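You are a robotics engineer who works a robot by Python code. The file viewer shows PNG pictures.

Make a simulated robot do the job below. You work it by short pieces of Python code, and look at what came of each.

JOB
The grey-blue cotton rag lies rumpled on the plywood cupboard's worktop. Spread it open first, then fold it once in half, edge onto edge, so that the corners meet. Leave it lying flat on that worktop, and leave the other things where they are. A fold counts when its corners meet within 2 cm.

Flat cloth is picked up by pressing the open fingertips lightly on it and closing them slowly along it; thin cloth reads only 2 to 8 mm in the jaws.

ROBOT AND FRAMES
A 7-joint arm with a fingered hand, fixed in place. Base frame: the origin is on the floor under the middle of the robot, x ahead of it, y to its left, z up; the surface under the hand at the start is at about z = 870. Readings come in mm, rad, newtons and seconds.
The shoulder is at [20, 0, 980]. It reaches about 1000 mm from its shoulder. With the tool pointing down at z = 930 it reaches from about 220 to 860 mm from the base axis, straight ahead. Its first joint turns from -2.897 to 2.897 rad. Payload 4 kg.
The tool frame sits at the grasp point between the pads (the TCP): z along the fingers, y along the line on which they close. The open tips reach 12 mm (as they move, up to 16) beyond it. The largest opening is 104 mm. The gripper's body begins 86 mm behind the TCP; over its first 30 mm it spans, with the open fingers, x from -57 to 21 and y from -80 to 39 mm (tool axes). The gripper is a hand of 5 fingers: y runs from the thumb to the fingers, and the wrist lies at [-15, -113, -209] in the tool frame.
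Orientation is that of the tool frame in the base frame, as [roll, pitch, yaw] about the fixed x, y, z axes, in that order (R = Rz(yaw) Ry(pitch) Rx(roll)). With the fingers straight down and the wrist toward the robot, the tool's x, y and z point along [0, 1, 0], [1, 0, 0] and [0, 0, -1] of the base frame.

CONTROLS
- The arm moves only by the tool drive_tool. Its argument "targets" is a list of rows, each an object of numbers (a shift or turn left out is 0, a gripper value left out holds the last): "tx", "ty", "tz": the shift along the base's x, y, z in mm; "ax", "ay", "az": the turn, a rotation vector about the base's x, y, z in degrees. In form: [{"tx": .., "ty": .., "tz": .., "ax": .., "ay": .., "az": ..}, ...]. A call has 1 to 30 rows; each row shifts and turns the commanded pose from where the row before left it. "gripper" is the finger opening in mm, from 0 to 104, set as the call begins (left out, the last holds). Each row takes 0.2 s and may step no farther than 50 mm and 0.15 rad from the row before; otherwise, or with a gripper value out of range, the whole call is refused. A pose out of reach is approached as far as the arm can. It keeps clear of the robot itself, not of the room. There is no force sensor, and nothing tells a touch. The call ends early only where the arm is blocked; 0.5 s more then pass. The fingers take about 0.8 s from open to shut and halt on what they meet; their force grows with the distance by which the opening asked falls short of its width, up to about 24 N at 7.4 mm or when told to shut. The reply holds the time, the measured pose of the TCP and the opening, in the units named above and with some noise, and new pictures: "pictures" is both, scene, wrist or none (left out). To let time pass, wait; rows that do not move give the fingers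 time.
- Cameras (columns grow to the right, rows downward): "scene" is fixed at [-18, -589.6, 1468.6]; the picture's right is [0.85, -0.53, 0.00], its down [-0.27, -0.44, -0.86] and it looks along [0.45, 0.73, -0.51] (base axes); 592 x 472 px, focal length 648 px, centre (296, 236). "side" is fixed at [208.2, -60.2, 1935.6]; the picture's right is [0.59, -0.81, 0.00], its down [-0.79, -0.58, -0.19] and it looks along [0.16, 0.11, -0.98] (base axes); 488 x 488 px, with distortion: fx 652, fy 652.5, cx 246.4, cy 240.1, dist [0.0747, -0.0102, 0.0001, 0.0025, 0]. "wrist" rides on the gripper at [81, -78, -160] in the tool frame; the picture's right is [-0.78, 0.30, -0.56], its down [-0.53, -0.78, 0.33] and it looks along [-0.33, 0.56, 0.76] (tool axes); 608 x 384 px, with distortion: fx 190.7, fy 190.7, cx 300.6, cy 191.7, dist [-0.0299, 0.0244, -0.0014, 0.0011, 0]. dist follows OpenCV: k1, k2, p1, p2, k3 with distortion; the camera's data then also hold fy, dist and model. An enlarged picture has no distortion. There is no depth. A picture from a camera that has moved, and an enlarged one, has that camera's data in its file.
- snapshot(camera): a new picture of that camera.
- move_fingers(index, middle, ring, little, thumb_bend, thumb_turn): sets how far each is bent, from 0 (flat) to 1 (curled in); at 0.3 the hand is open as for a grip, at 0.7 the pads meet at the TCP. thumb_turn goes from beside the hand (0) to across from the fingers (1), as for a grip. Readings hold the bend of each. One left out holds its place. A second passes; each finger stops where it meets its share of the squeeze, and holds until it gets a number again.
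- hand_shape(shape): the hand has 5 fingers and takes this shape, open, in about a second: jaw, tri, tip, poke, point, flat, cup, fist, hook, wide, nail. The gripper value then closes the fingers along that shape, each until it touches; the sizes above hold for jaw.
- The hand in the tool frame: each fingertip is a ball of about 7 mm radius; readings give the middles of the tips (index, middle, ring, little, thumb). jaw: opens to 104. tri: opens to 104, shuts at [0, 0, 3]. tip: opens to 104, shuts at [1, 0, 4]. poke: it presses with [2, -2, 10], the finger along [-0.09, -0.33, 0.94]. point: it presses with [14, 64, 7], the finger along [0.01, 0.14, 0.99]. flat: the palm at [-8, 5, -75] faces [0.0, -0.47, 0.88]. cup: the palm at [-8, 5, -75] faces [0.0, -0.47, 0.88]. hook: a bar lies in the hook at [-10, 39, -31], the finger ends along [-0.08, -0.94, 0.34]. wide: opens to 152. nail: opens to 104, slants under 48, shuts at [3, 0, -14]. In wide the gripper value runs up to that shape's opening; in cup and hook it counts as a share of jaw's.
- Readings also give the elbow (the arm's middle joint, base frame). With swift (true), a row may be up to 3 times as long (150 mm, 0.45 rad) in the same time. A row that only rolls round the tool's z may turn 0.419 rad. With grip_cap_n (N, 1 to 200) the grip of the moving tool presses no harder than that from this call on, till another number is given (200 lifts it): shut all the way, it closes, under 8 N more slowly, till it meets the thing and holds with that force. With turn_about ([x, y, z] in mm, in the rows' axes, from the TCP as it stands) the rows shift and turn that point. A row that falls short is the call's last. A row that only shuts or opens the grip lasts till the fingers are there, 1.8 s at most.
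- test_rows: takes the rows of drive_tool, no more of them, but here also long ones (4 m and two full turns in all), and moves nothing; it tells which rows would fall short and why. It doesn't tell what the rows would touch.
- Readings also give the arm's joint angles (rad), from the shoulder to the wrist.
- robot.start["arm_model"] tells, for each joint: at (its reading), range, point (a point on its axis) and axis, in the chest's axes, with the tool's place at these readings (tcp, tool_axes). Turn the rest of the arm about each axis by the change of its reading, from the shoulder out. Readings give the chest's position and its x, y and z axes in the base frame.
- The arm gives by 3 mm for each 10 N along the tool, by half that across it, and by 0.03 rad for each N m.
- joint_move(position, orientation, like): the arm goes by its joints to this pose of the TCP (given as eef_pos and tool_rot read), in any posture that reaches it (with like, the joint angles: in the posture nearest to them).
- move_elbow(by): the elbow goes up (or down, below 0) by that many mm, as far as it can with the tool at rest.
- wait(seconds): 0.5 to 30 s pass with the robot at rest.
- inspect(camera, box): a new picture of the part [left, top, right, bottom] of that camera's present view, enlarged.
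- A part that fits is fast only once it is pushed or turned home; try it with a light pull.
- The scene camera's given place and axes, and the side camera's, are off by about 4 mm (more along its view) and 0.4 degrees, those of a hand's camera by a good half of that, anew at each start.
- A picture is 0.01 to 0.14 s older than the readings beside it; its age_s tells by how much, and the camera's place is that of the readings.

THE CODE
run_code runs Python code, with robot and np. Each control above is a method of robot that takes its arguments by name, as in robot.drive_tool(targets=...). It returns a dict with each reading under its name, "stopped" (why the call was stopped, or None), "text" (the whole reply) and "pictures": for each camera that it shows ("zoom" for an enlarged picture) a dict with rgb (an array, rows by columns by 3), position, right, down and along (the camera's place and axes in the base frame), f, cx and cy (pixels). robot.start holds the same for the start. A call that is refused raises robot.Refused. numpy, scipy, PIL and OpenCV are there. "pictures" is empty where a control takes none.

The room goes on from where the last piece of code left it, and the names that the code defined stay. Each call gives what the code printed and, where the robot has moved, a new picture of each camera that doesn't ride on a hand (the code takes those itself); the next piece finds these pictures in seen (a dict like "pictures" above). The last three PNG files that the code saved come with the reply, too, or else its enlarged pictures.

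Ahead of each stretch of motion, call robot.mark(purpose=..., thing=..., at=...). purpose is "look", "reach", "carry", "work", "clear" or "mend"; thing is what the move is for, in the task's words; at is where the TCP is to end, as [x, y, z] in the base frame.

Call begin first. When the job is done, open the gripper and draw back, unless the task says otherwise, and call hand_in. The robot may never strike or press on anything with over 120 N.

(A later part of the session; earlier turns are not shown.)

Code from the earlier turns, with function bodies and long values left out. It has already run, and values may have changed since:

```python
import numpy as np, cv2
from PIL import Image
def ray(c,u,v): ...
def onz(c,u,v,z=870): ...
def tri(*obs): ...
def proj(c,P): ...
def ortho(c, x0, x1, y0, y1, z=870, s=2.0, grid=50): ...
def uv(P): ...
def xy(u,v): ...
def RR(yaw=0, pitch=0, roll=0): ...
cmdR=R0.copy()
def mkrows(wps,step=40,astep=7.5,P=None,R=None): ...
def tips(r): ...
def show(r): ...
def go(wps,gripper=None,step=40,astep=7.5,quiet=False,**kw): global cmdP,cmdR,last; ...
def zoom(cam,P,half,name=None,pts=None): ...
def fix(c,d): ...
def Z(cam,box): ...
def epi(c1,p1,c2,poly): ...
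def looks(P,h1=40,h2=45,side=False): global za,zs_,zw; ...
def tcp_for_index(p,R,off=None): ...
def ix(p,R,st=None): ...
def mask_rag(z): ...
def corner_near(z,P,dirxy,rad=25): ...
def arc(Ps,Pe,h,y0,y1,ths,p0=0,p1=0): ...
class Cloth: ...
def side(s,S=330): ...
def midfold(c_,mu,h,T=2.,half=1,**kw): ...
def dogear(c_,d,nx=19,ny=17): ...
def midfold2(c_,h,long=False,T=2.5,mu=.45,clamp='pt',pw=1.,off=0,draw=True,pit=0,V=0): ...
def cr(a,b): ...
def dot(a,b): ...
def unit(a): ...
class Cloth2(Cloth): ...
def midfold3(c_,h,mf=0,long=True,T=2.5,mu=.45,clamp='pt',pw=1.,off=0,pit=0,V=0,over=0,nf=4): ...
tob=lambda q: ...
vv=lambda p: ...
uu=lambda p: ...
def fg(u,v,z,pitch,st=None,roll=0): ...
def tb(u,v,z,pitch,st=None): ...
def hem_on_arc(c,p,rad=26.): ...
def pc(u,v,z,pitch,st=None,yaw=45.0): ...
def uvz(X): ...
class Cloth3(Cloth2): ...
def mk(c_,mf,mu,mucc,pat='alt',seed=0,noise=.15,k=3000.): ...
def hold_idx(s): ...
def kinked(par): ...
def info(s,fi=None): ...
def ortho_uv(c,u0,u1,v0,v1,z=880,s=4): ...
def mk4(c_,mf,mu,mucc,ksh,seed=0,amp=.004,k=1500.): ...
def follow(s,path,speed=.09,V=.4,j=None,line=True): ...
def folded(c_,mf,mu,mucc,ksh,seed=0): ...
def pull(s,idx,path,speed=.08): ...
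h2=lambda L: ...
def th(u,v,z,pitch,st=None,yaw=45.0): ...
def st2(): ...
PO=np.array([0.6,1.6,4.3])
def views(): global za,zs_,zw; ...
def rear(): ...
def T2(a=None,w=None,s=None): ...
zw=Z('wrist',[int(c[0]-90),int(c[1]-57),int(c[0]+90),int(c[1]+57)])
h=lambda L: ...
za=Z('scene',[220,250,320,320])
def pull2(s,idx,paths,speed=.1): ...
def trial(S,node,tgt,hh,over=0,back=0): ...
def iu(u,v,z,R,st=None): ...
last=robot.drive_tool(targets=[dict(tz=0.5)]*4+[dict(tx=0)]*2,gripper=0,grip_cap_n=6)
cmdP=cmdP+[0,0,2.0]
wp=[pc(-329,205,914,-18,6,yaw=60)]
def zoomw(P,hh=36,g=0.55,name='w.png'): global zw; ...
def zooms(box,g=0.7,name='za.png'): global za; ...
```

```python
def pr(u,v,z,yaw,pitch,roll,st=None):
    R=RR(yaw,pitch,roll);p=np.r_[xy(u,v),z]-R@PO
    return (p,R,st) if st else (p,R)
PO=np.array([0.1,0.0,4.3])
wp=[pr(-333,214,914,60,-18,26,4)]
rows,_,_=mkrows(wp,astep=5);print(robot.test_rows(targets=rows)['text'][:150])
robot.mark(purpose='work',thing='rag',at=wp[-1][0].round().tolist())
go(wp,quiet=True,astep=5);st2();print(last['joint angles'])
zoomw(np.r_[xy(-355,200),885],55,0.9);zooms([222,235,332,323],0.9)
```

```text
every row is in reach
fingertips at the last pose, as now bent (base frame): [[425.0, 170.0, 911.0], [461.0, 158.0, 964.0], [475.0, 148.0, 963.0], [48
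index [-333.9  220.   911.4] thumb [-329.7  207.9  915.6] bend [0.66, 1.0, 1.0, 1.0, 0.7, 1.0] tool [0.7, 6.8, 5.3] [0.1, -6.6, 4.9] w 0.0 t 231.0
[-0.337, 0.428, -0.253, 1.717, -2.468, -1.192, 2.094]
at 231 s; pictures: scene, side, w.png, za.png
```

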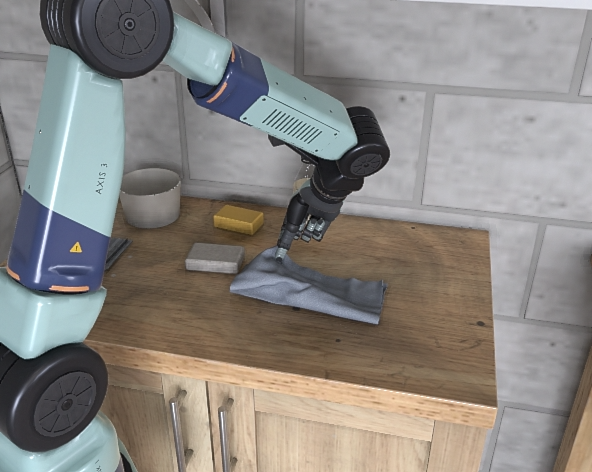

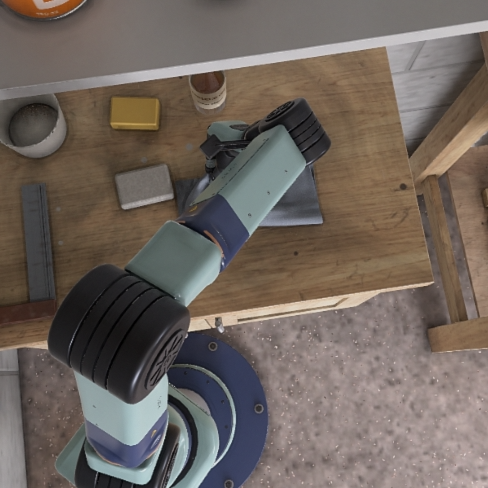

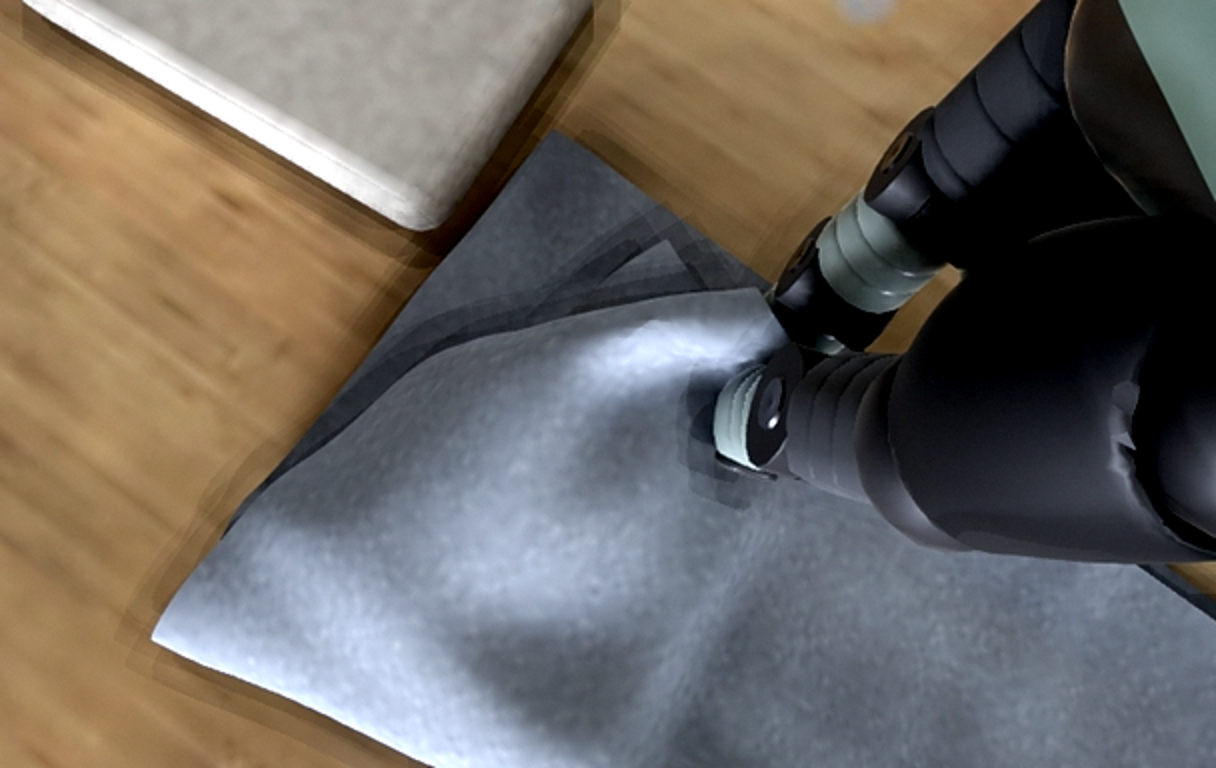

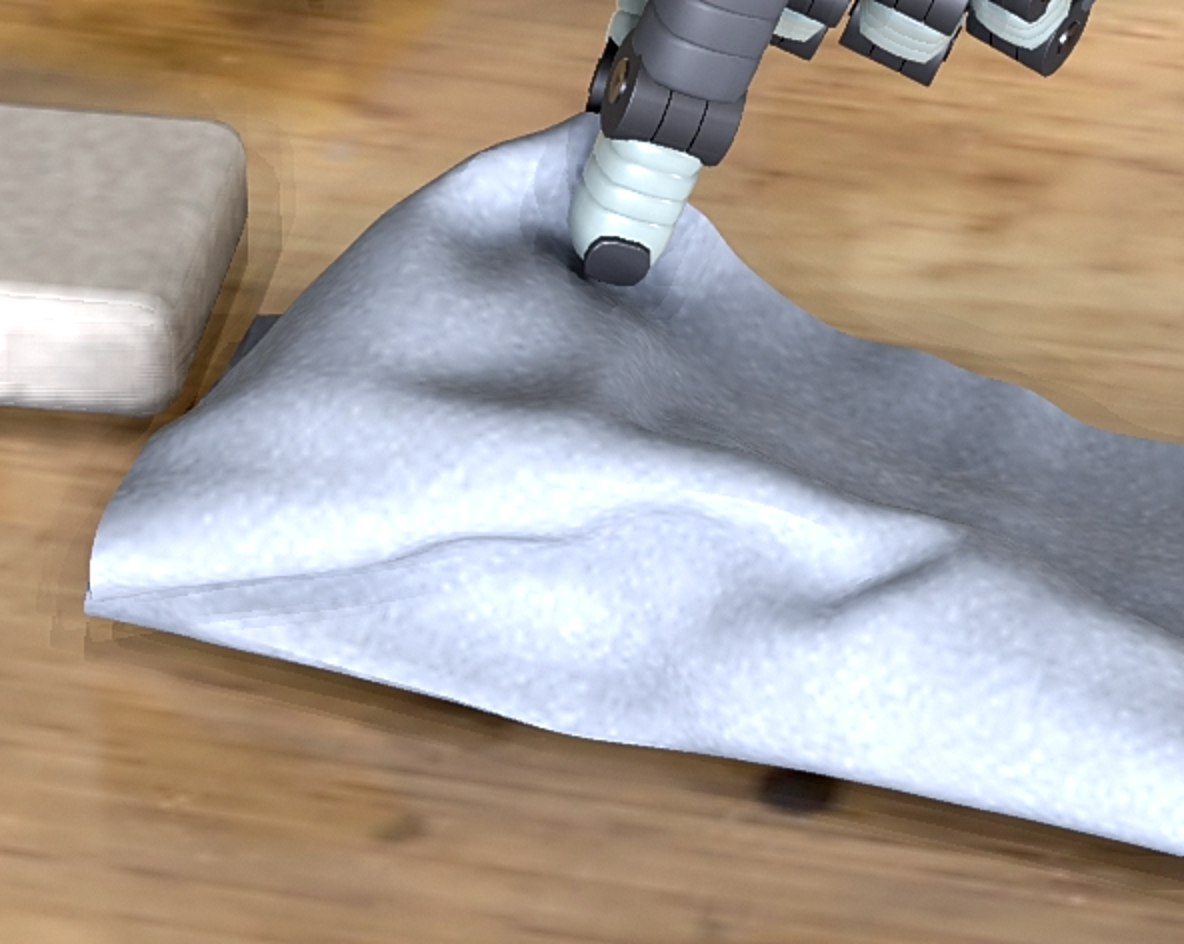

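```python
print('tip',[np.round(uvz(onz(zw,667/2,239/2,z)),1) for z in (876,885,895,905)],'D',np.round(uvz(onz(zw,555/2,131/2,876)),1))
print('cam',np.round(uvz(zw['position']),1))
print('L',T2((90,597),(152,637)))
hs=h([(92,560),(110,495),(150,435),(195,405),(280,315),(370,225),(480,152),(590,112)])
for p in h([(228,535),(300,460),(380,395),(440,350),(560,318),(660,296),(757,288)]):
    X,e=epi(zw,p,za,hs);print(p,np.round(uvz(X),1),e)
zs_=Z('side',[160,140,350,260]);Image.fromarray((255*(zs_['rgb']/255.)**0.7).astype(np.uint8)).resize((976,976),Image.BICUBIC).save('zb.png')
```

```text
tip [array([-364.6,  226. ,  876. ]), array([-363.1,  224.9,  885. ]), array([-361.5,  223.7,  895. ]), array([-359.8,  222.5,  905. ])] D [-393.2  230.2  876. ]
cam [-326.1  197.5 1110.4]
L (array([-387. ,  130.7,  893.8]), [0.7, 0.7])
(114.0, 267.5) [-385.   150.6  905.6] [0.0, 0.0]
(150.0, 230.0) [-384.5  163.9  902.3] [0.0, 0.0]
(190.0, 197.5) [-381.3  178.   901.5] [0.0, 0.0]
(220.0, 175.0) [-377.9  188.6  903.6] [0.0, 0.0]
(280.0, 159.0) [-363.4  202.7  916.9] [0.0, 0.0]
(330.0, 148.0) [-352.8  213.2  922.2] [0.0, 0.0]
(378.5, 144.0) [-342.1  221.9  924.3] [0.0, 0.0]
at 231 s; pictures: zb.png
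```

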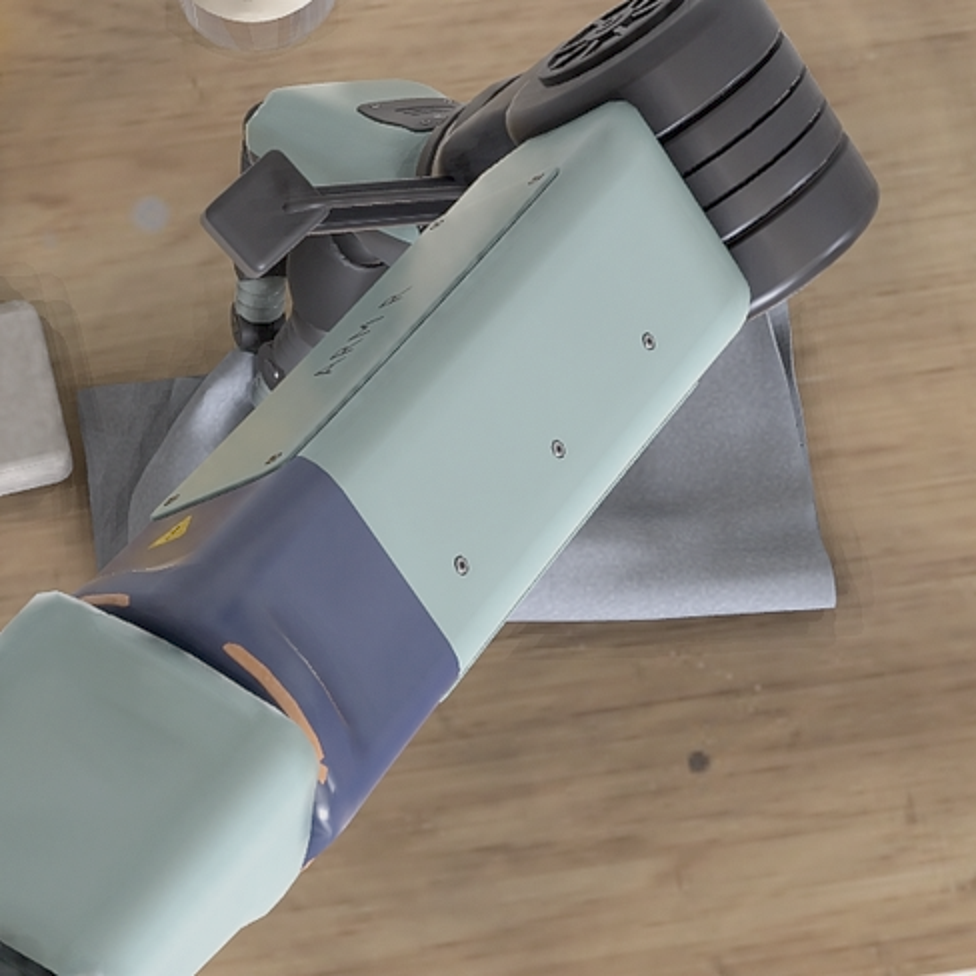

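```python
wp=[pr(-339,226,913,60,-16,26,5),pr(-341,226,900,60,-16,26,5)]
robot.mark(purpose='work',thing='rag',at=wp[-1][0].round().tolist())
go(wp,quiet=True,astep=5);st2();print(last['joint angles'])
zoomw(np.r_[xy(-355,205),885],55,0.9);zooms([215,235,405,345],0.9)
zs_=Z('side',[160,140,350,260]);Image.fromarray((255*(zs_['rgb']/255.)**0.7).astype(np.uint8)).resize((976,976),Image.BICUBIC).save('zb.png')
```

```text
index [-343.9  233.2  896.7] thumb [-339.7  221.   900.4] bend [0.66, 1.0, 1.0, 1.0, 0.7, 1.0] tool [0.7, 6.8, 5.3] [0.1, -6.6, 4.9] w 0.0 t 232.7
[-0.342, 0.45, -0.236, 1.733, -2.421, -1.145, 2.059]
at 233 s; pictures: scene, side, w.png, za.png, zb.png
```

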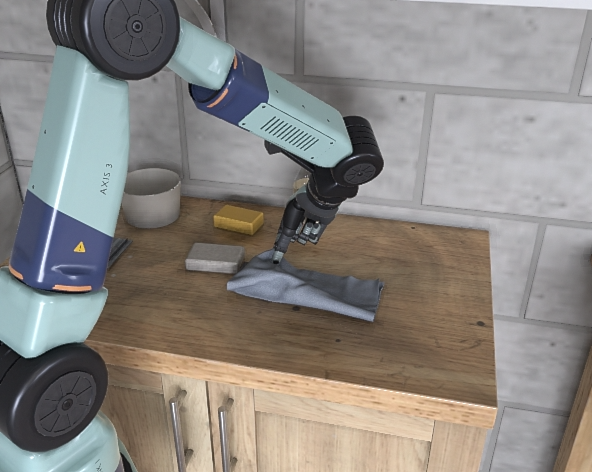

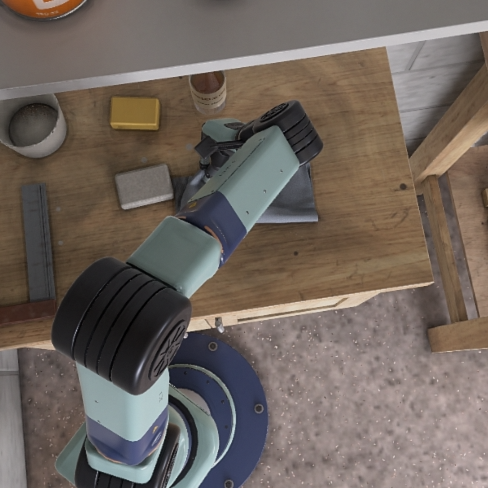

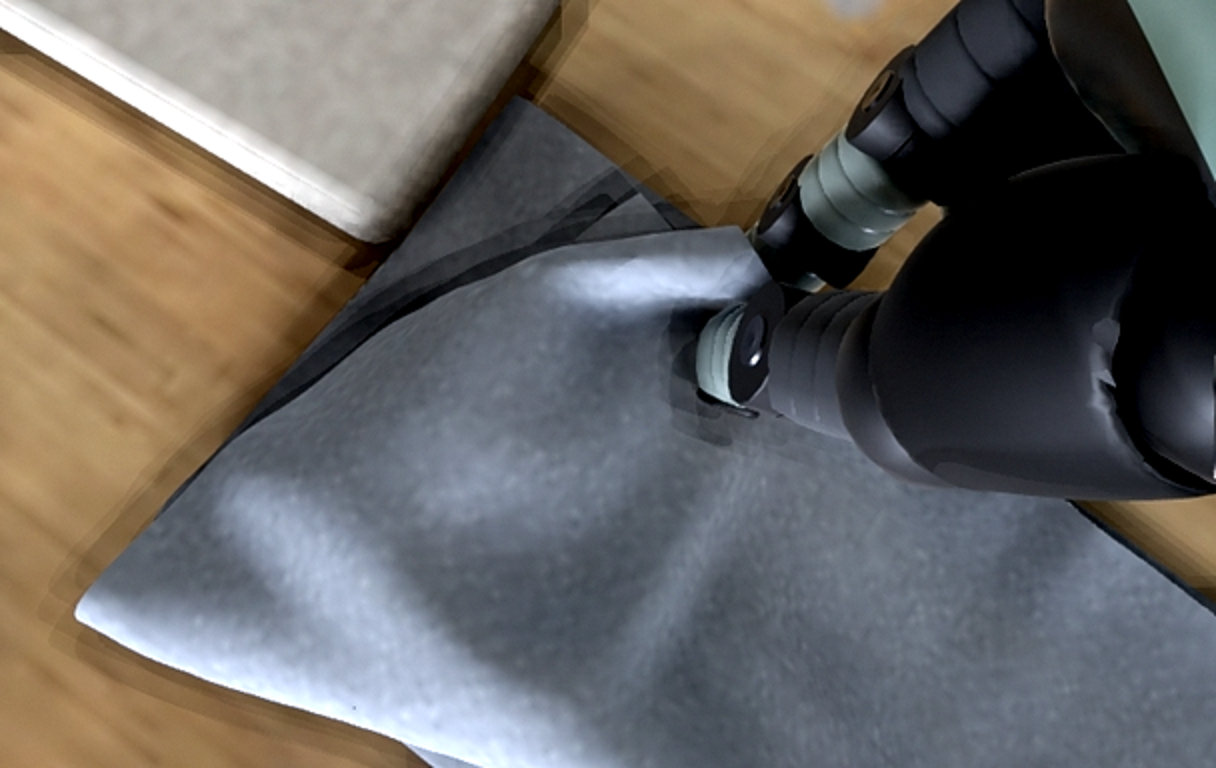

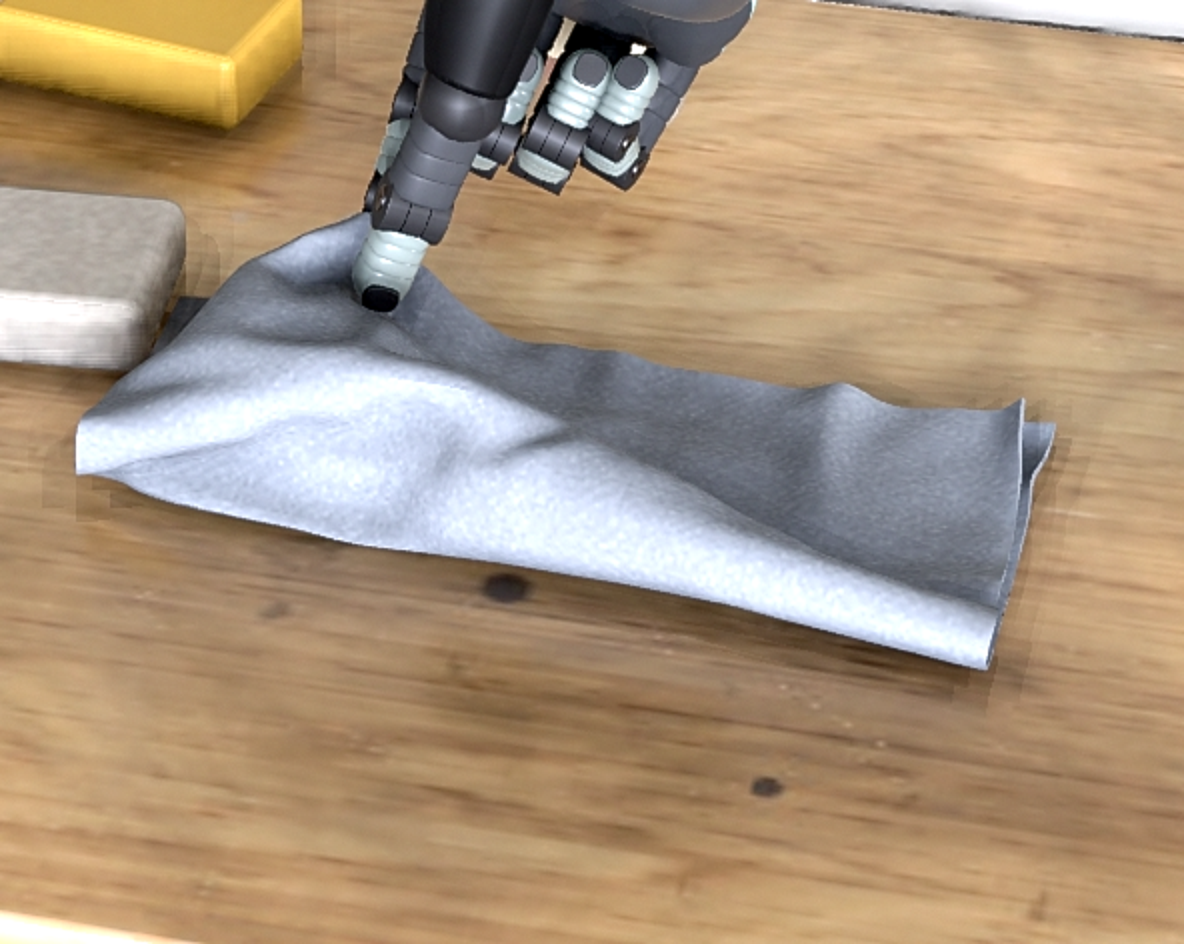

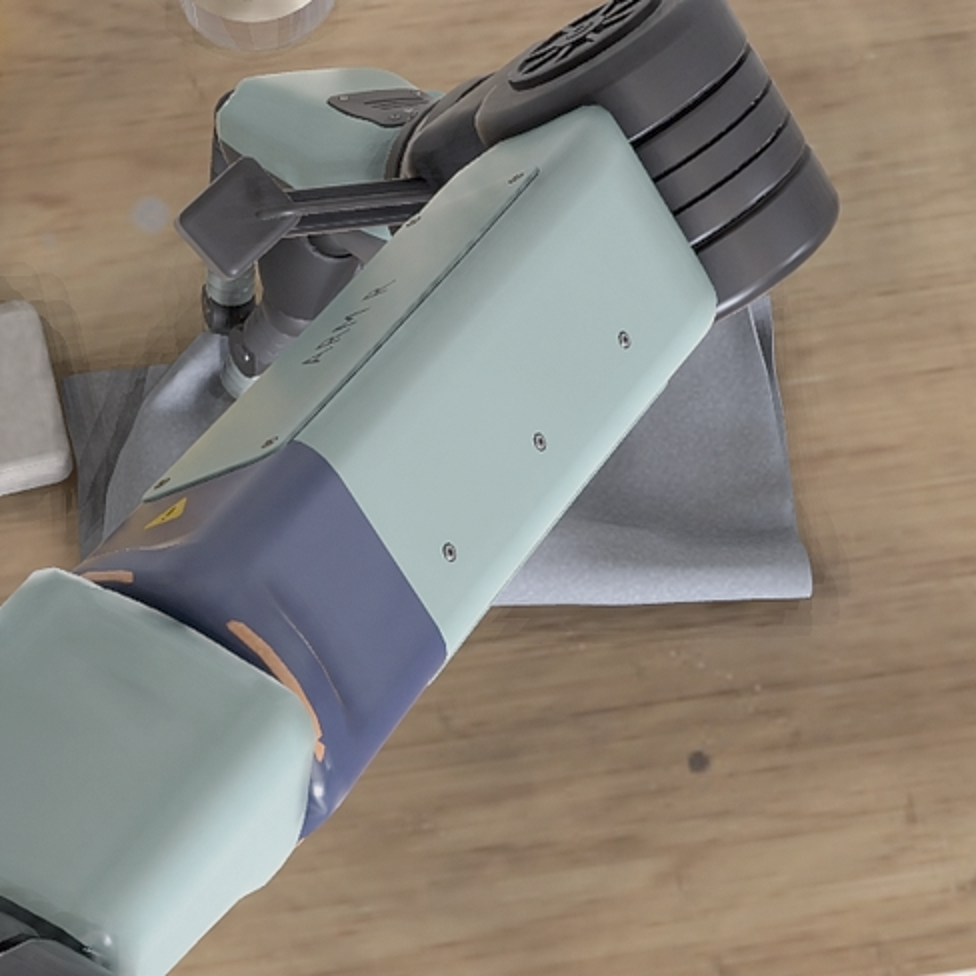

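```python
print('tip',np.round(uvz(onz(zw,641/2,193/2,877)),1),'D',np.round(uvz(onz(zw,515/2,95/2,876)),1))
R=RR(55,-14,20)
for p in [(-28,40,-28),(-45,35,-38),(-11,40,-25),(2,24,-12)]: print(p,np.round((R@(np.array(p)-PO))[2],1))
wp=[pr(-333,223,892,58,-15,24,5),pr(-324,221,885,55,-14,20,5)]
robot.mark(purpose='work',thing='rag',at=wp[-1][0].round().tolist())
go(wp,quiet=True,astep=5);st2();print(last['joint angles'])
zoomw(np.r_[xy(-355,205),885],55,0.9);zooms([215,235,405,345],0.9)
zs_=Z('side',[160,140,350,260]);Image.fromarray((255*(zs_['rgb']/255.)**0.7).astype(np.uint8)).resize((976,976),Image.BICUBIC).save('zb.png')
```

```text
tip [-371.3  232.5  877. ] D [-399.1  233.7  876. ]
(-28, 40, -28) 10.4
(-45, 35, -38) 15.1
(-11, 40, -25) 13.4
(2, 24, -12) 9.7
index [-325.6  228.6  881.6] thumb [-321.7  216.1  886. ] bend [0.66, 1.0, 1.0, 1.0, 0.7, 1.0] tool [0.7, 6.8, 5.3] [-0.3, -6.9, 3.7] w 0.0 t 234.4
[-0.34, 0.415, -0.253, 1.81, -2.4, -0.998, 2.011]
at 235 s; pictures: scene, side, w.png, za.png, zb.png
```

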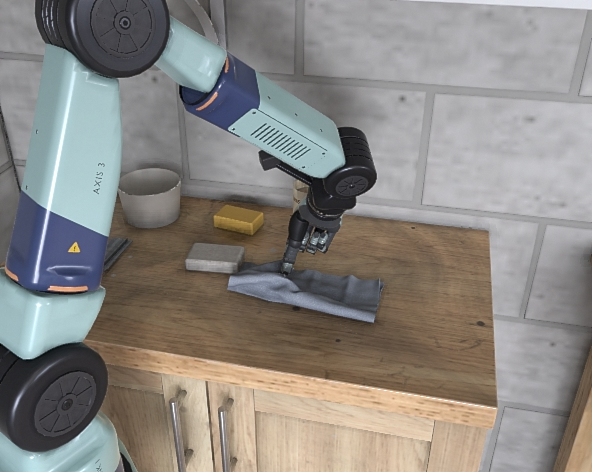

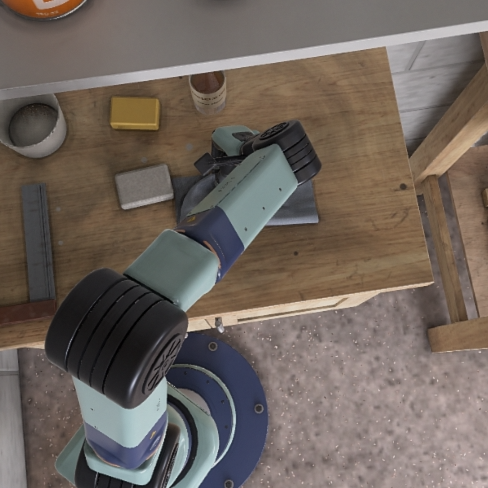

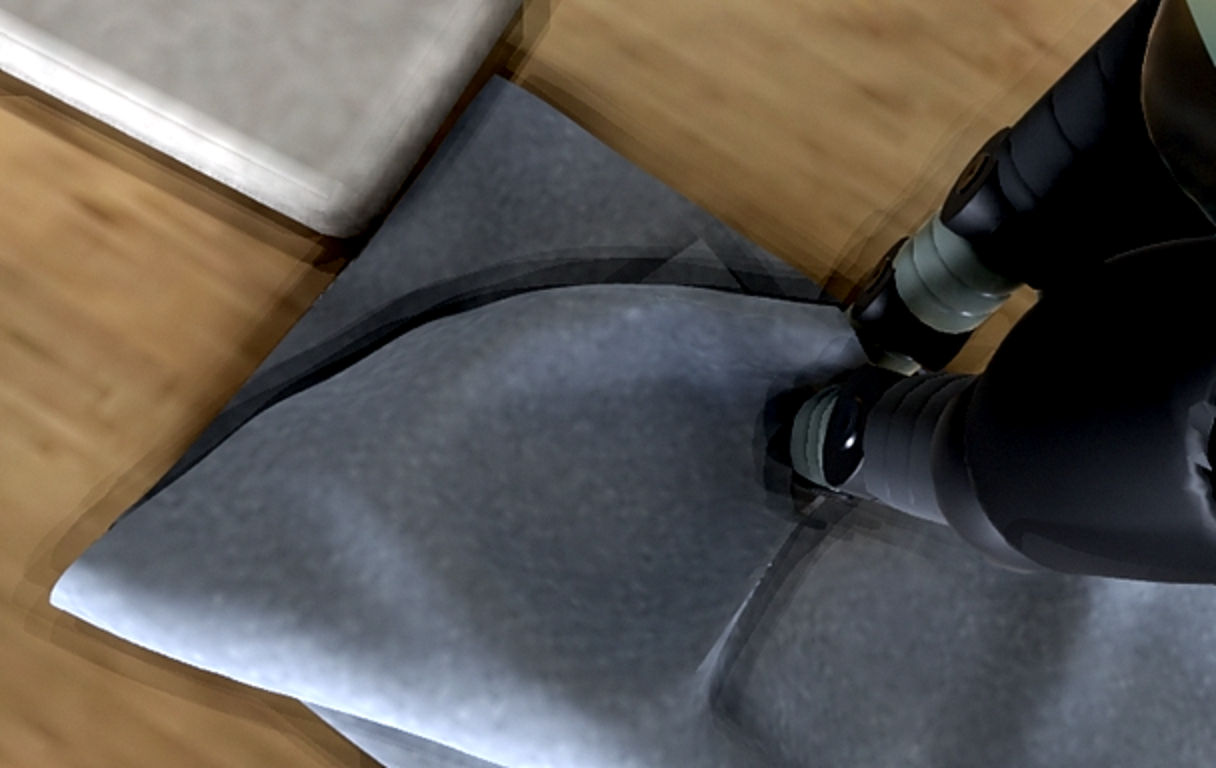

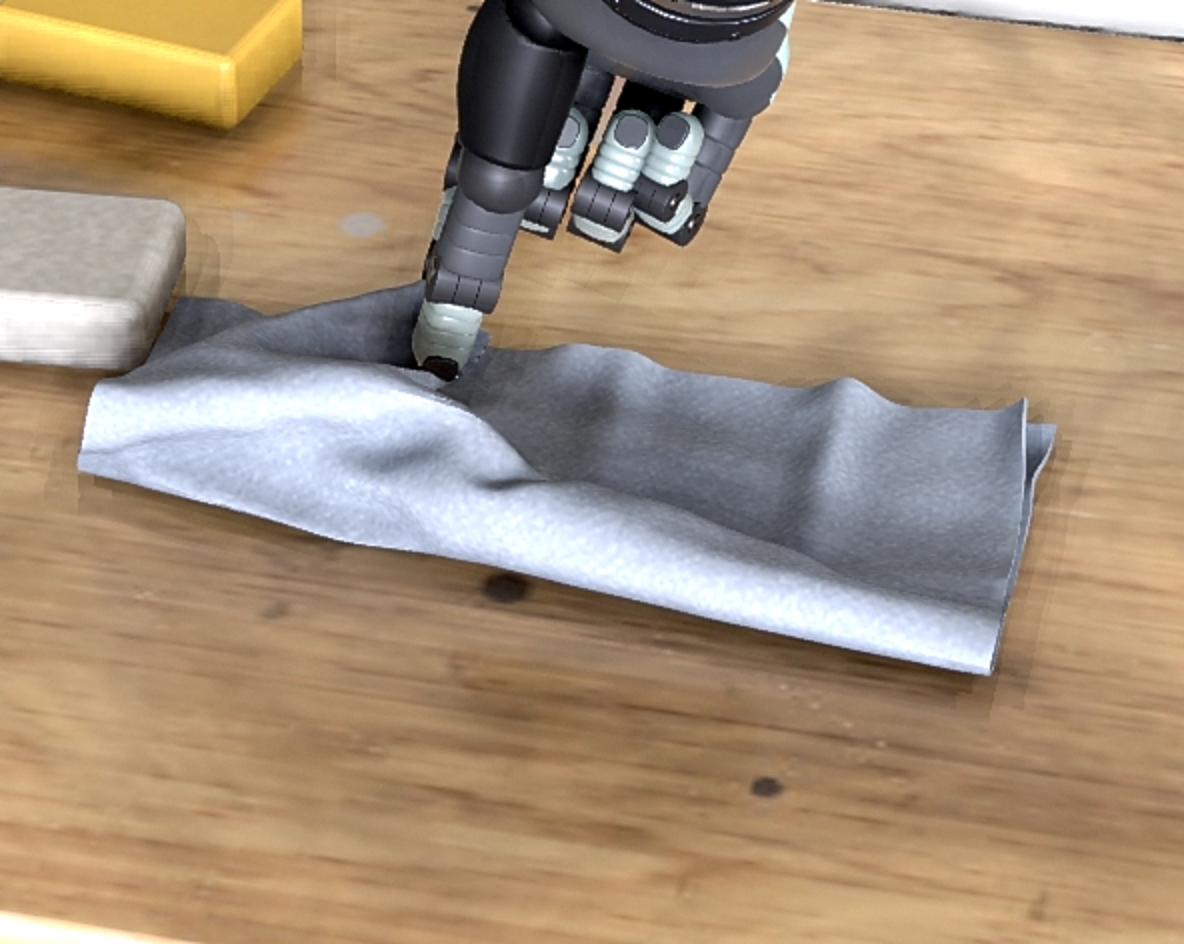

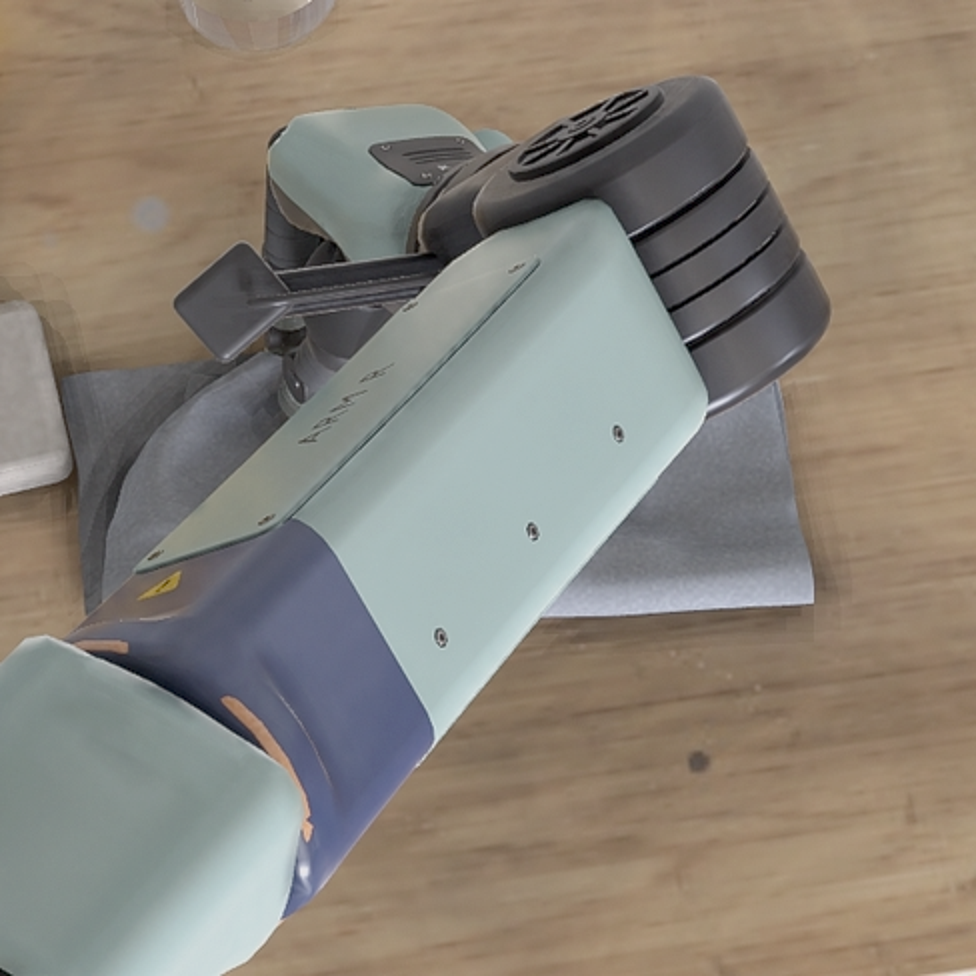

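```python
print('tip',np.round(uvz(onz(zw,700/2,238/2,877)),1),'D',np.round(uvz(onz(zw,497/2,74/2,876)),1))
wp=[pr(-343,221,887,55,-8,20,5)]
robot.mark(purpose='work',thing='rag',at=wp[-1][0].round().tolist())
go(wp,quiet=True,astep=5);st2();print(last['joint angles'])
zoomw(np.r_[xy(-355,205),885],55,0.9);zooms([215,235,405,345],0.9)
zs_=Z('side',[160,140,350,260]);Image.fromarray((255*(zs_['rgb']/255.)**0.7).astype(np.uint8)).resize((976,976),Image.BICUBIC).save('zb.png')
```

```text
tip [-357.8  230.7  877. ] D [-398.7  235.3  876. ]
index [-343.5  228.7  884.1] thumb [-339.5  216.4  886.2] bend [0.66, 1.0, 1.0, 1.0, 0.7, 1.0] tool [0.7, 6.8, 5.3] [-0.8, -6.2, 4.5] w 0.0 t 235.9
[-0.316, 0.367, -0.218, 1.897, -2.286, -0.944, 1.899]
at 238 s; pictures: scene, side, w.png, za.png, zb.png
```

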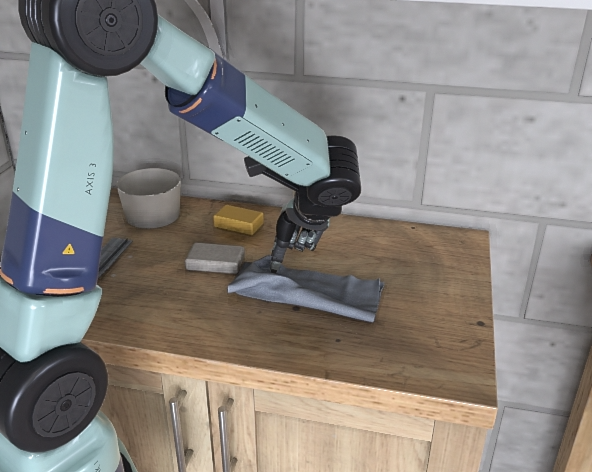

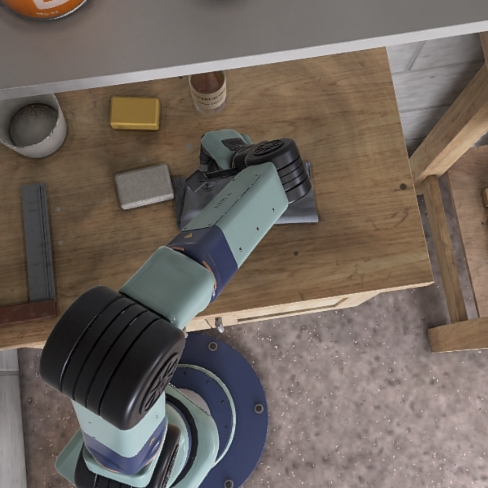

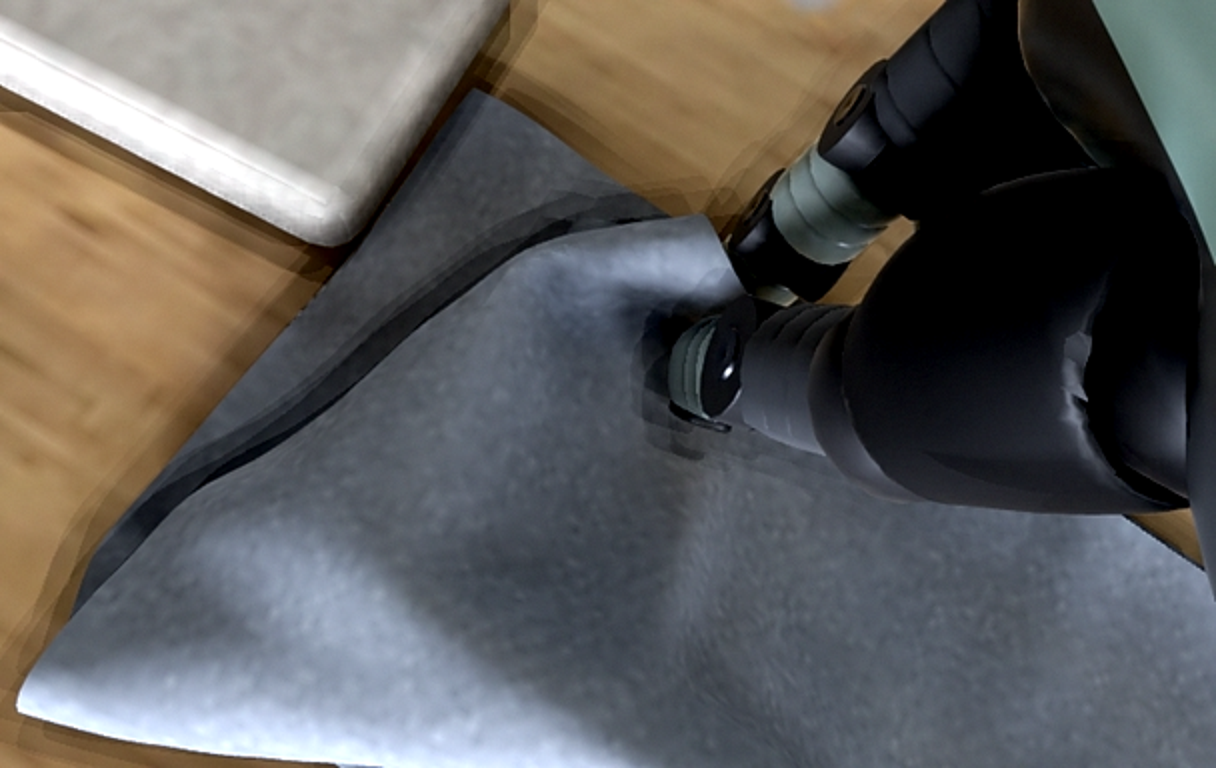

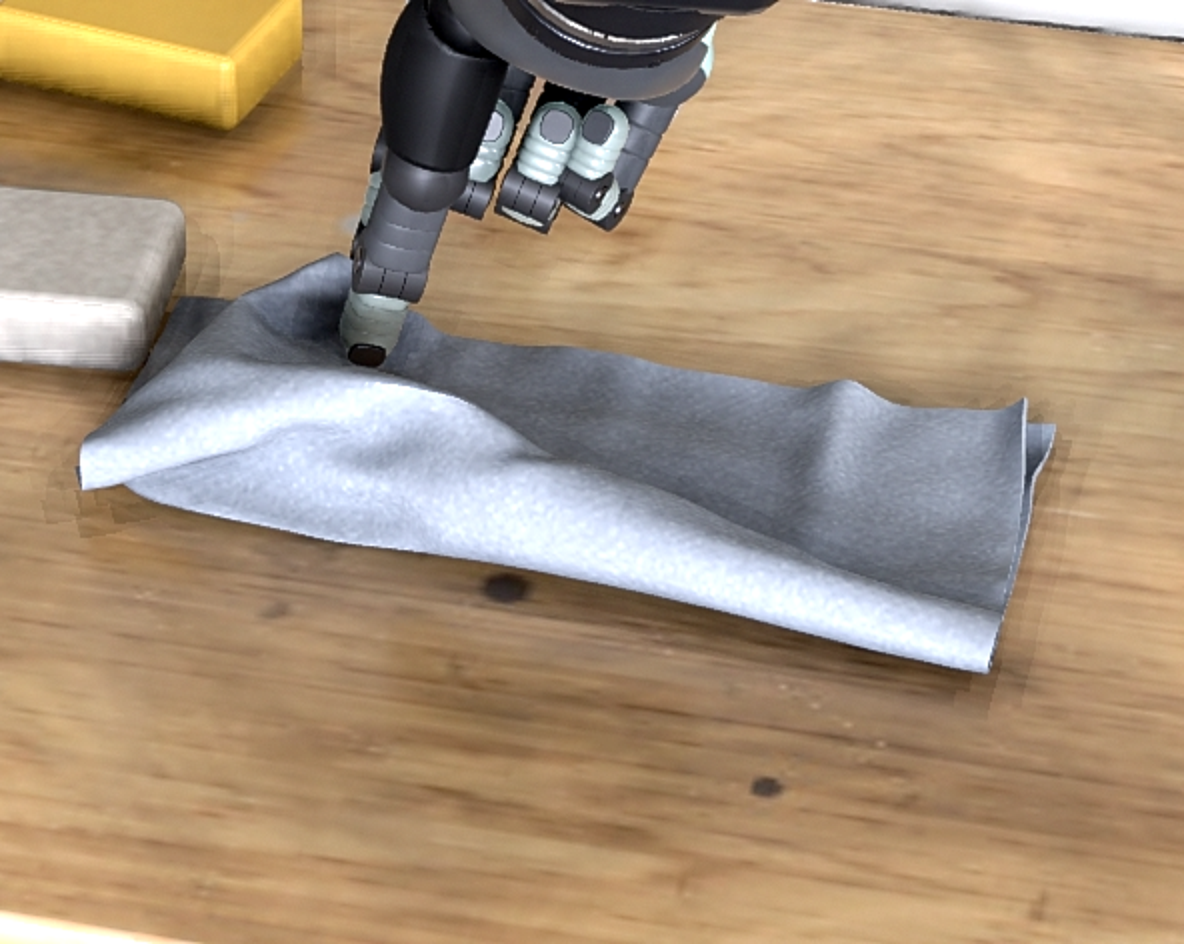

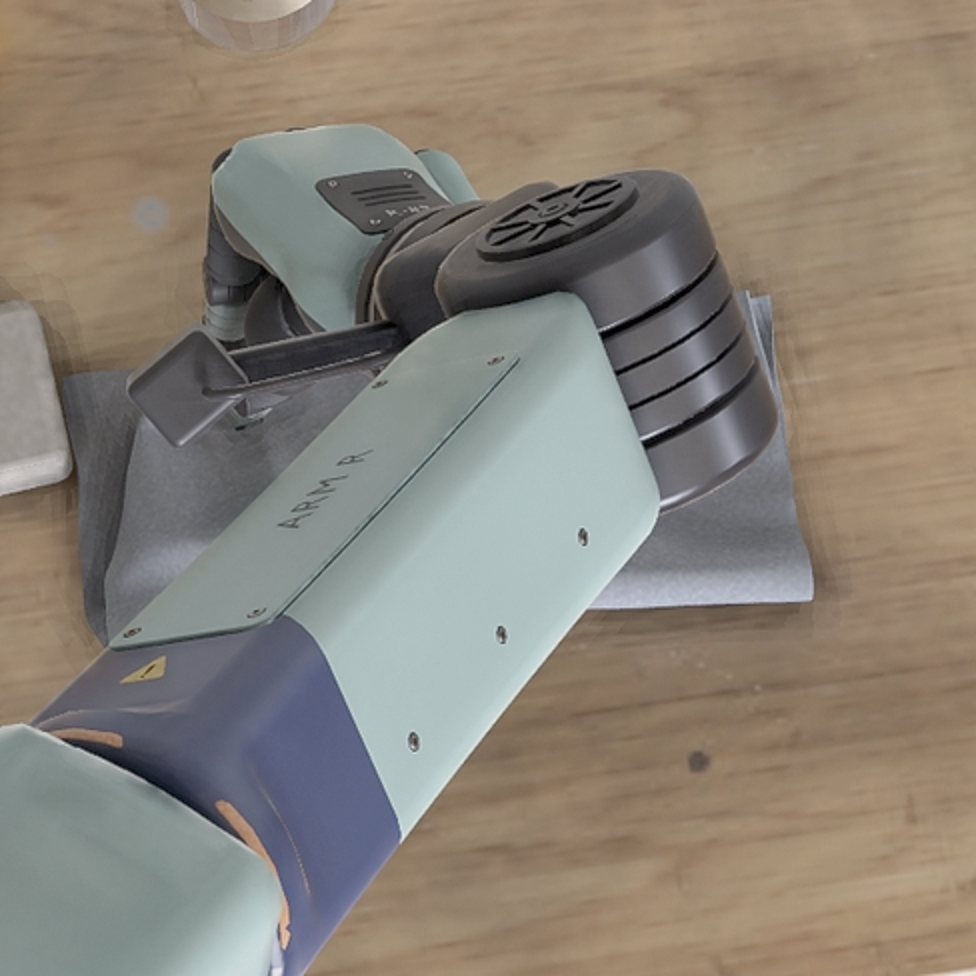

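```python
wp=[pr(-336,222,900,62,-14,20,7),pr(-334,222,910,100,-20,14,7)]
rows,_,_=mkrows(wp,astep=6);print(robot.test_rows(targets=rows)['text'][:100])
robot.mark(purpose='mend',thing='rag',at=wp[-1][0].round().tolist())
go(wp,quiet=True,astep=6);st2();print(last['joint angles'])
zoomw(np.r_[xy(-355,205),885],55,0.9);zooms([215,235,335,325],0.9)
zs_=Z('side',[160,140,280,260]);Image.fromarray((255*(zs_['rgb']/255.)**0.7).astype(np.uint8)).resize((976,976),Image.BICUBIC).save('zb.png')
```

```text
every row is in reach
fingertips at the last pose, as now bent (base frame): [[426.0, 177.0, 906.0],
index [-338.6  226.2  906.7] thumb [-328.1  220.5  911. ] bend [0.66, 1.0, 1.0, 1.0, 0.7, 1.0] tool [0.7, 6.1, 5.0] [-0.5, -6.6, 4.7] w 0.0 t 244.8
[-0.424, 0.461, -0.173, 1.616, -2.723, -1.272, 1.613]
at 245 s; pictures: scene, side, w.png, za.png, zb.png
```

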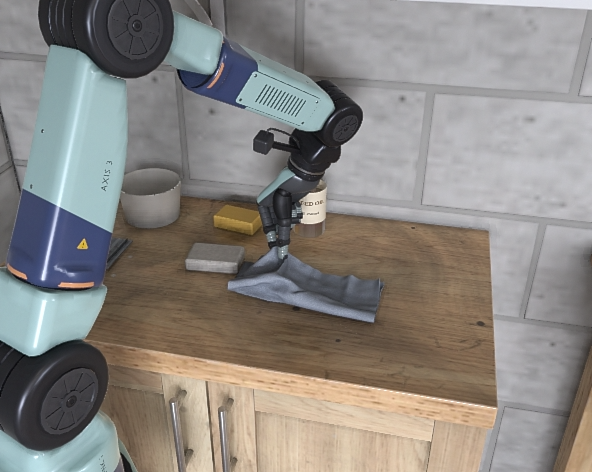

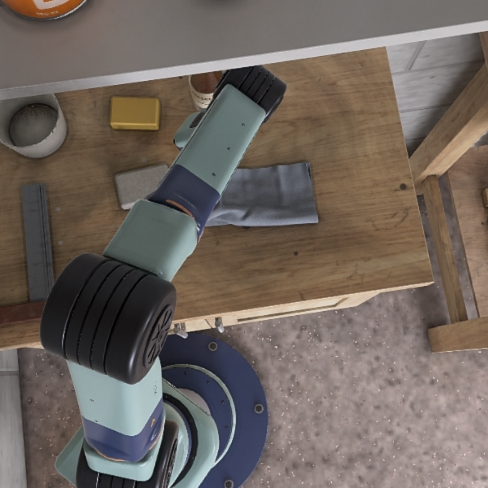

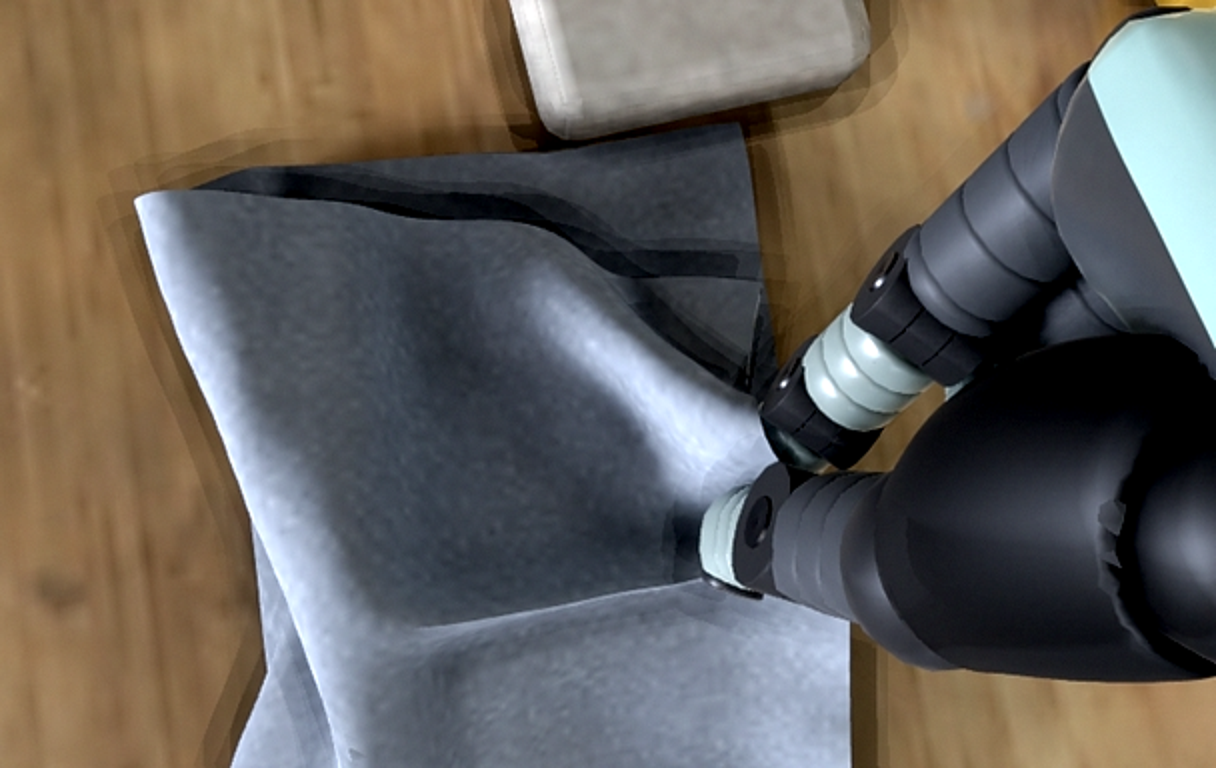

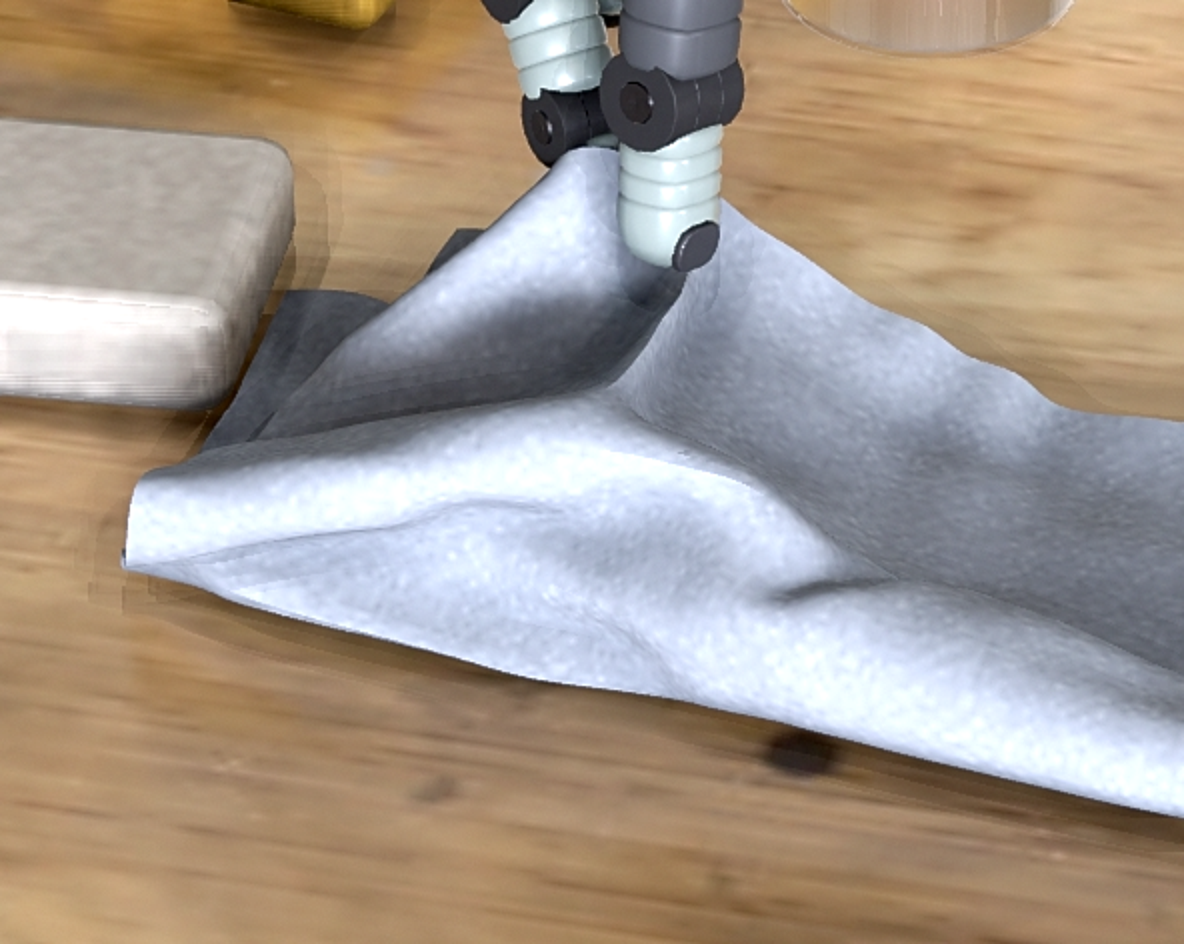

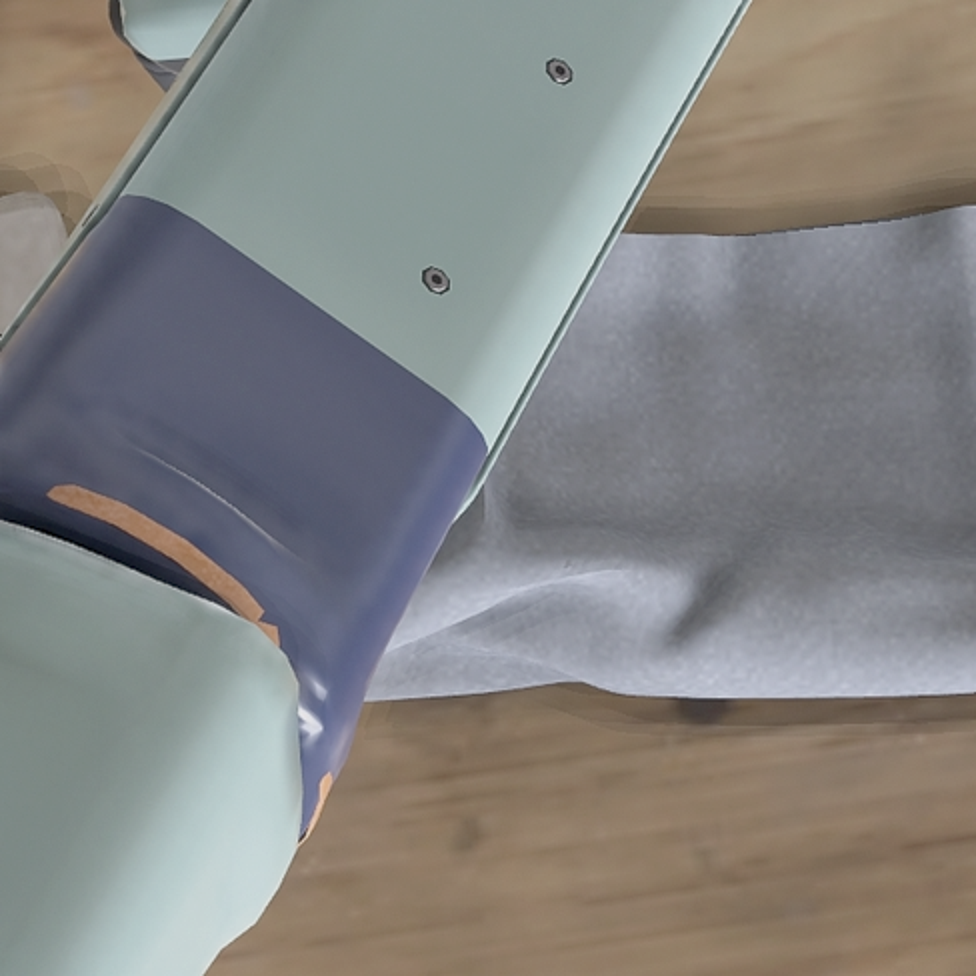

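```python
print('tip',T2((456,229),(762,281)),'D',T2((286,291),(741,123)))
hs=h([(265,435),(330,350),(400,298),(485,228),(555,168),(575,150)])
for p in h([(430,220),(520,222),(570,240),(620,285),(680,350),(755,398)]):
    X,e=epi(zw,p,za,hs);print(p,np.round(uvz(X),1),e)
print('L',T2((128,565),(135,200)))
```

```text
tip (array([-366.9,  229.7,  898.8]), [0.4, 0.4]) D (array([-398.3,  235.1,  878.2]), [0.3, 0.3])
(215.0, 110.0) [-385.   180.4  887.4] [0.9, 0.9]
(260.0, 111.0) [-384.   194.2  885.3] [0.0, 0.0]
(285.0, 120.0) [-379.   201.3  891.6] [0.0, 0.0]
(310.0, 142.5) [-369.9  207.3  898.3] [0.0, 0.0]
(340.0, 175.0) [-357.8  213.4  909.1] [0.0, 0.0]
(377.5, 199.0) [-348.9  222.   916.1] [0.0, 0.0]
L (array([-393.5,  138.4,  889.4]), [0.7, 0.7])
at 245 s; pictures: none, as the robot has not moved
```

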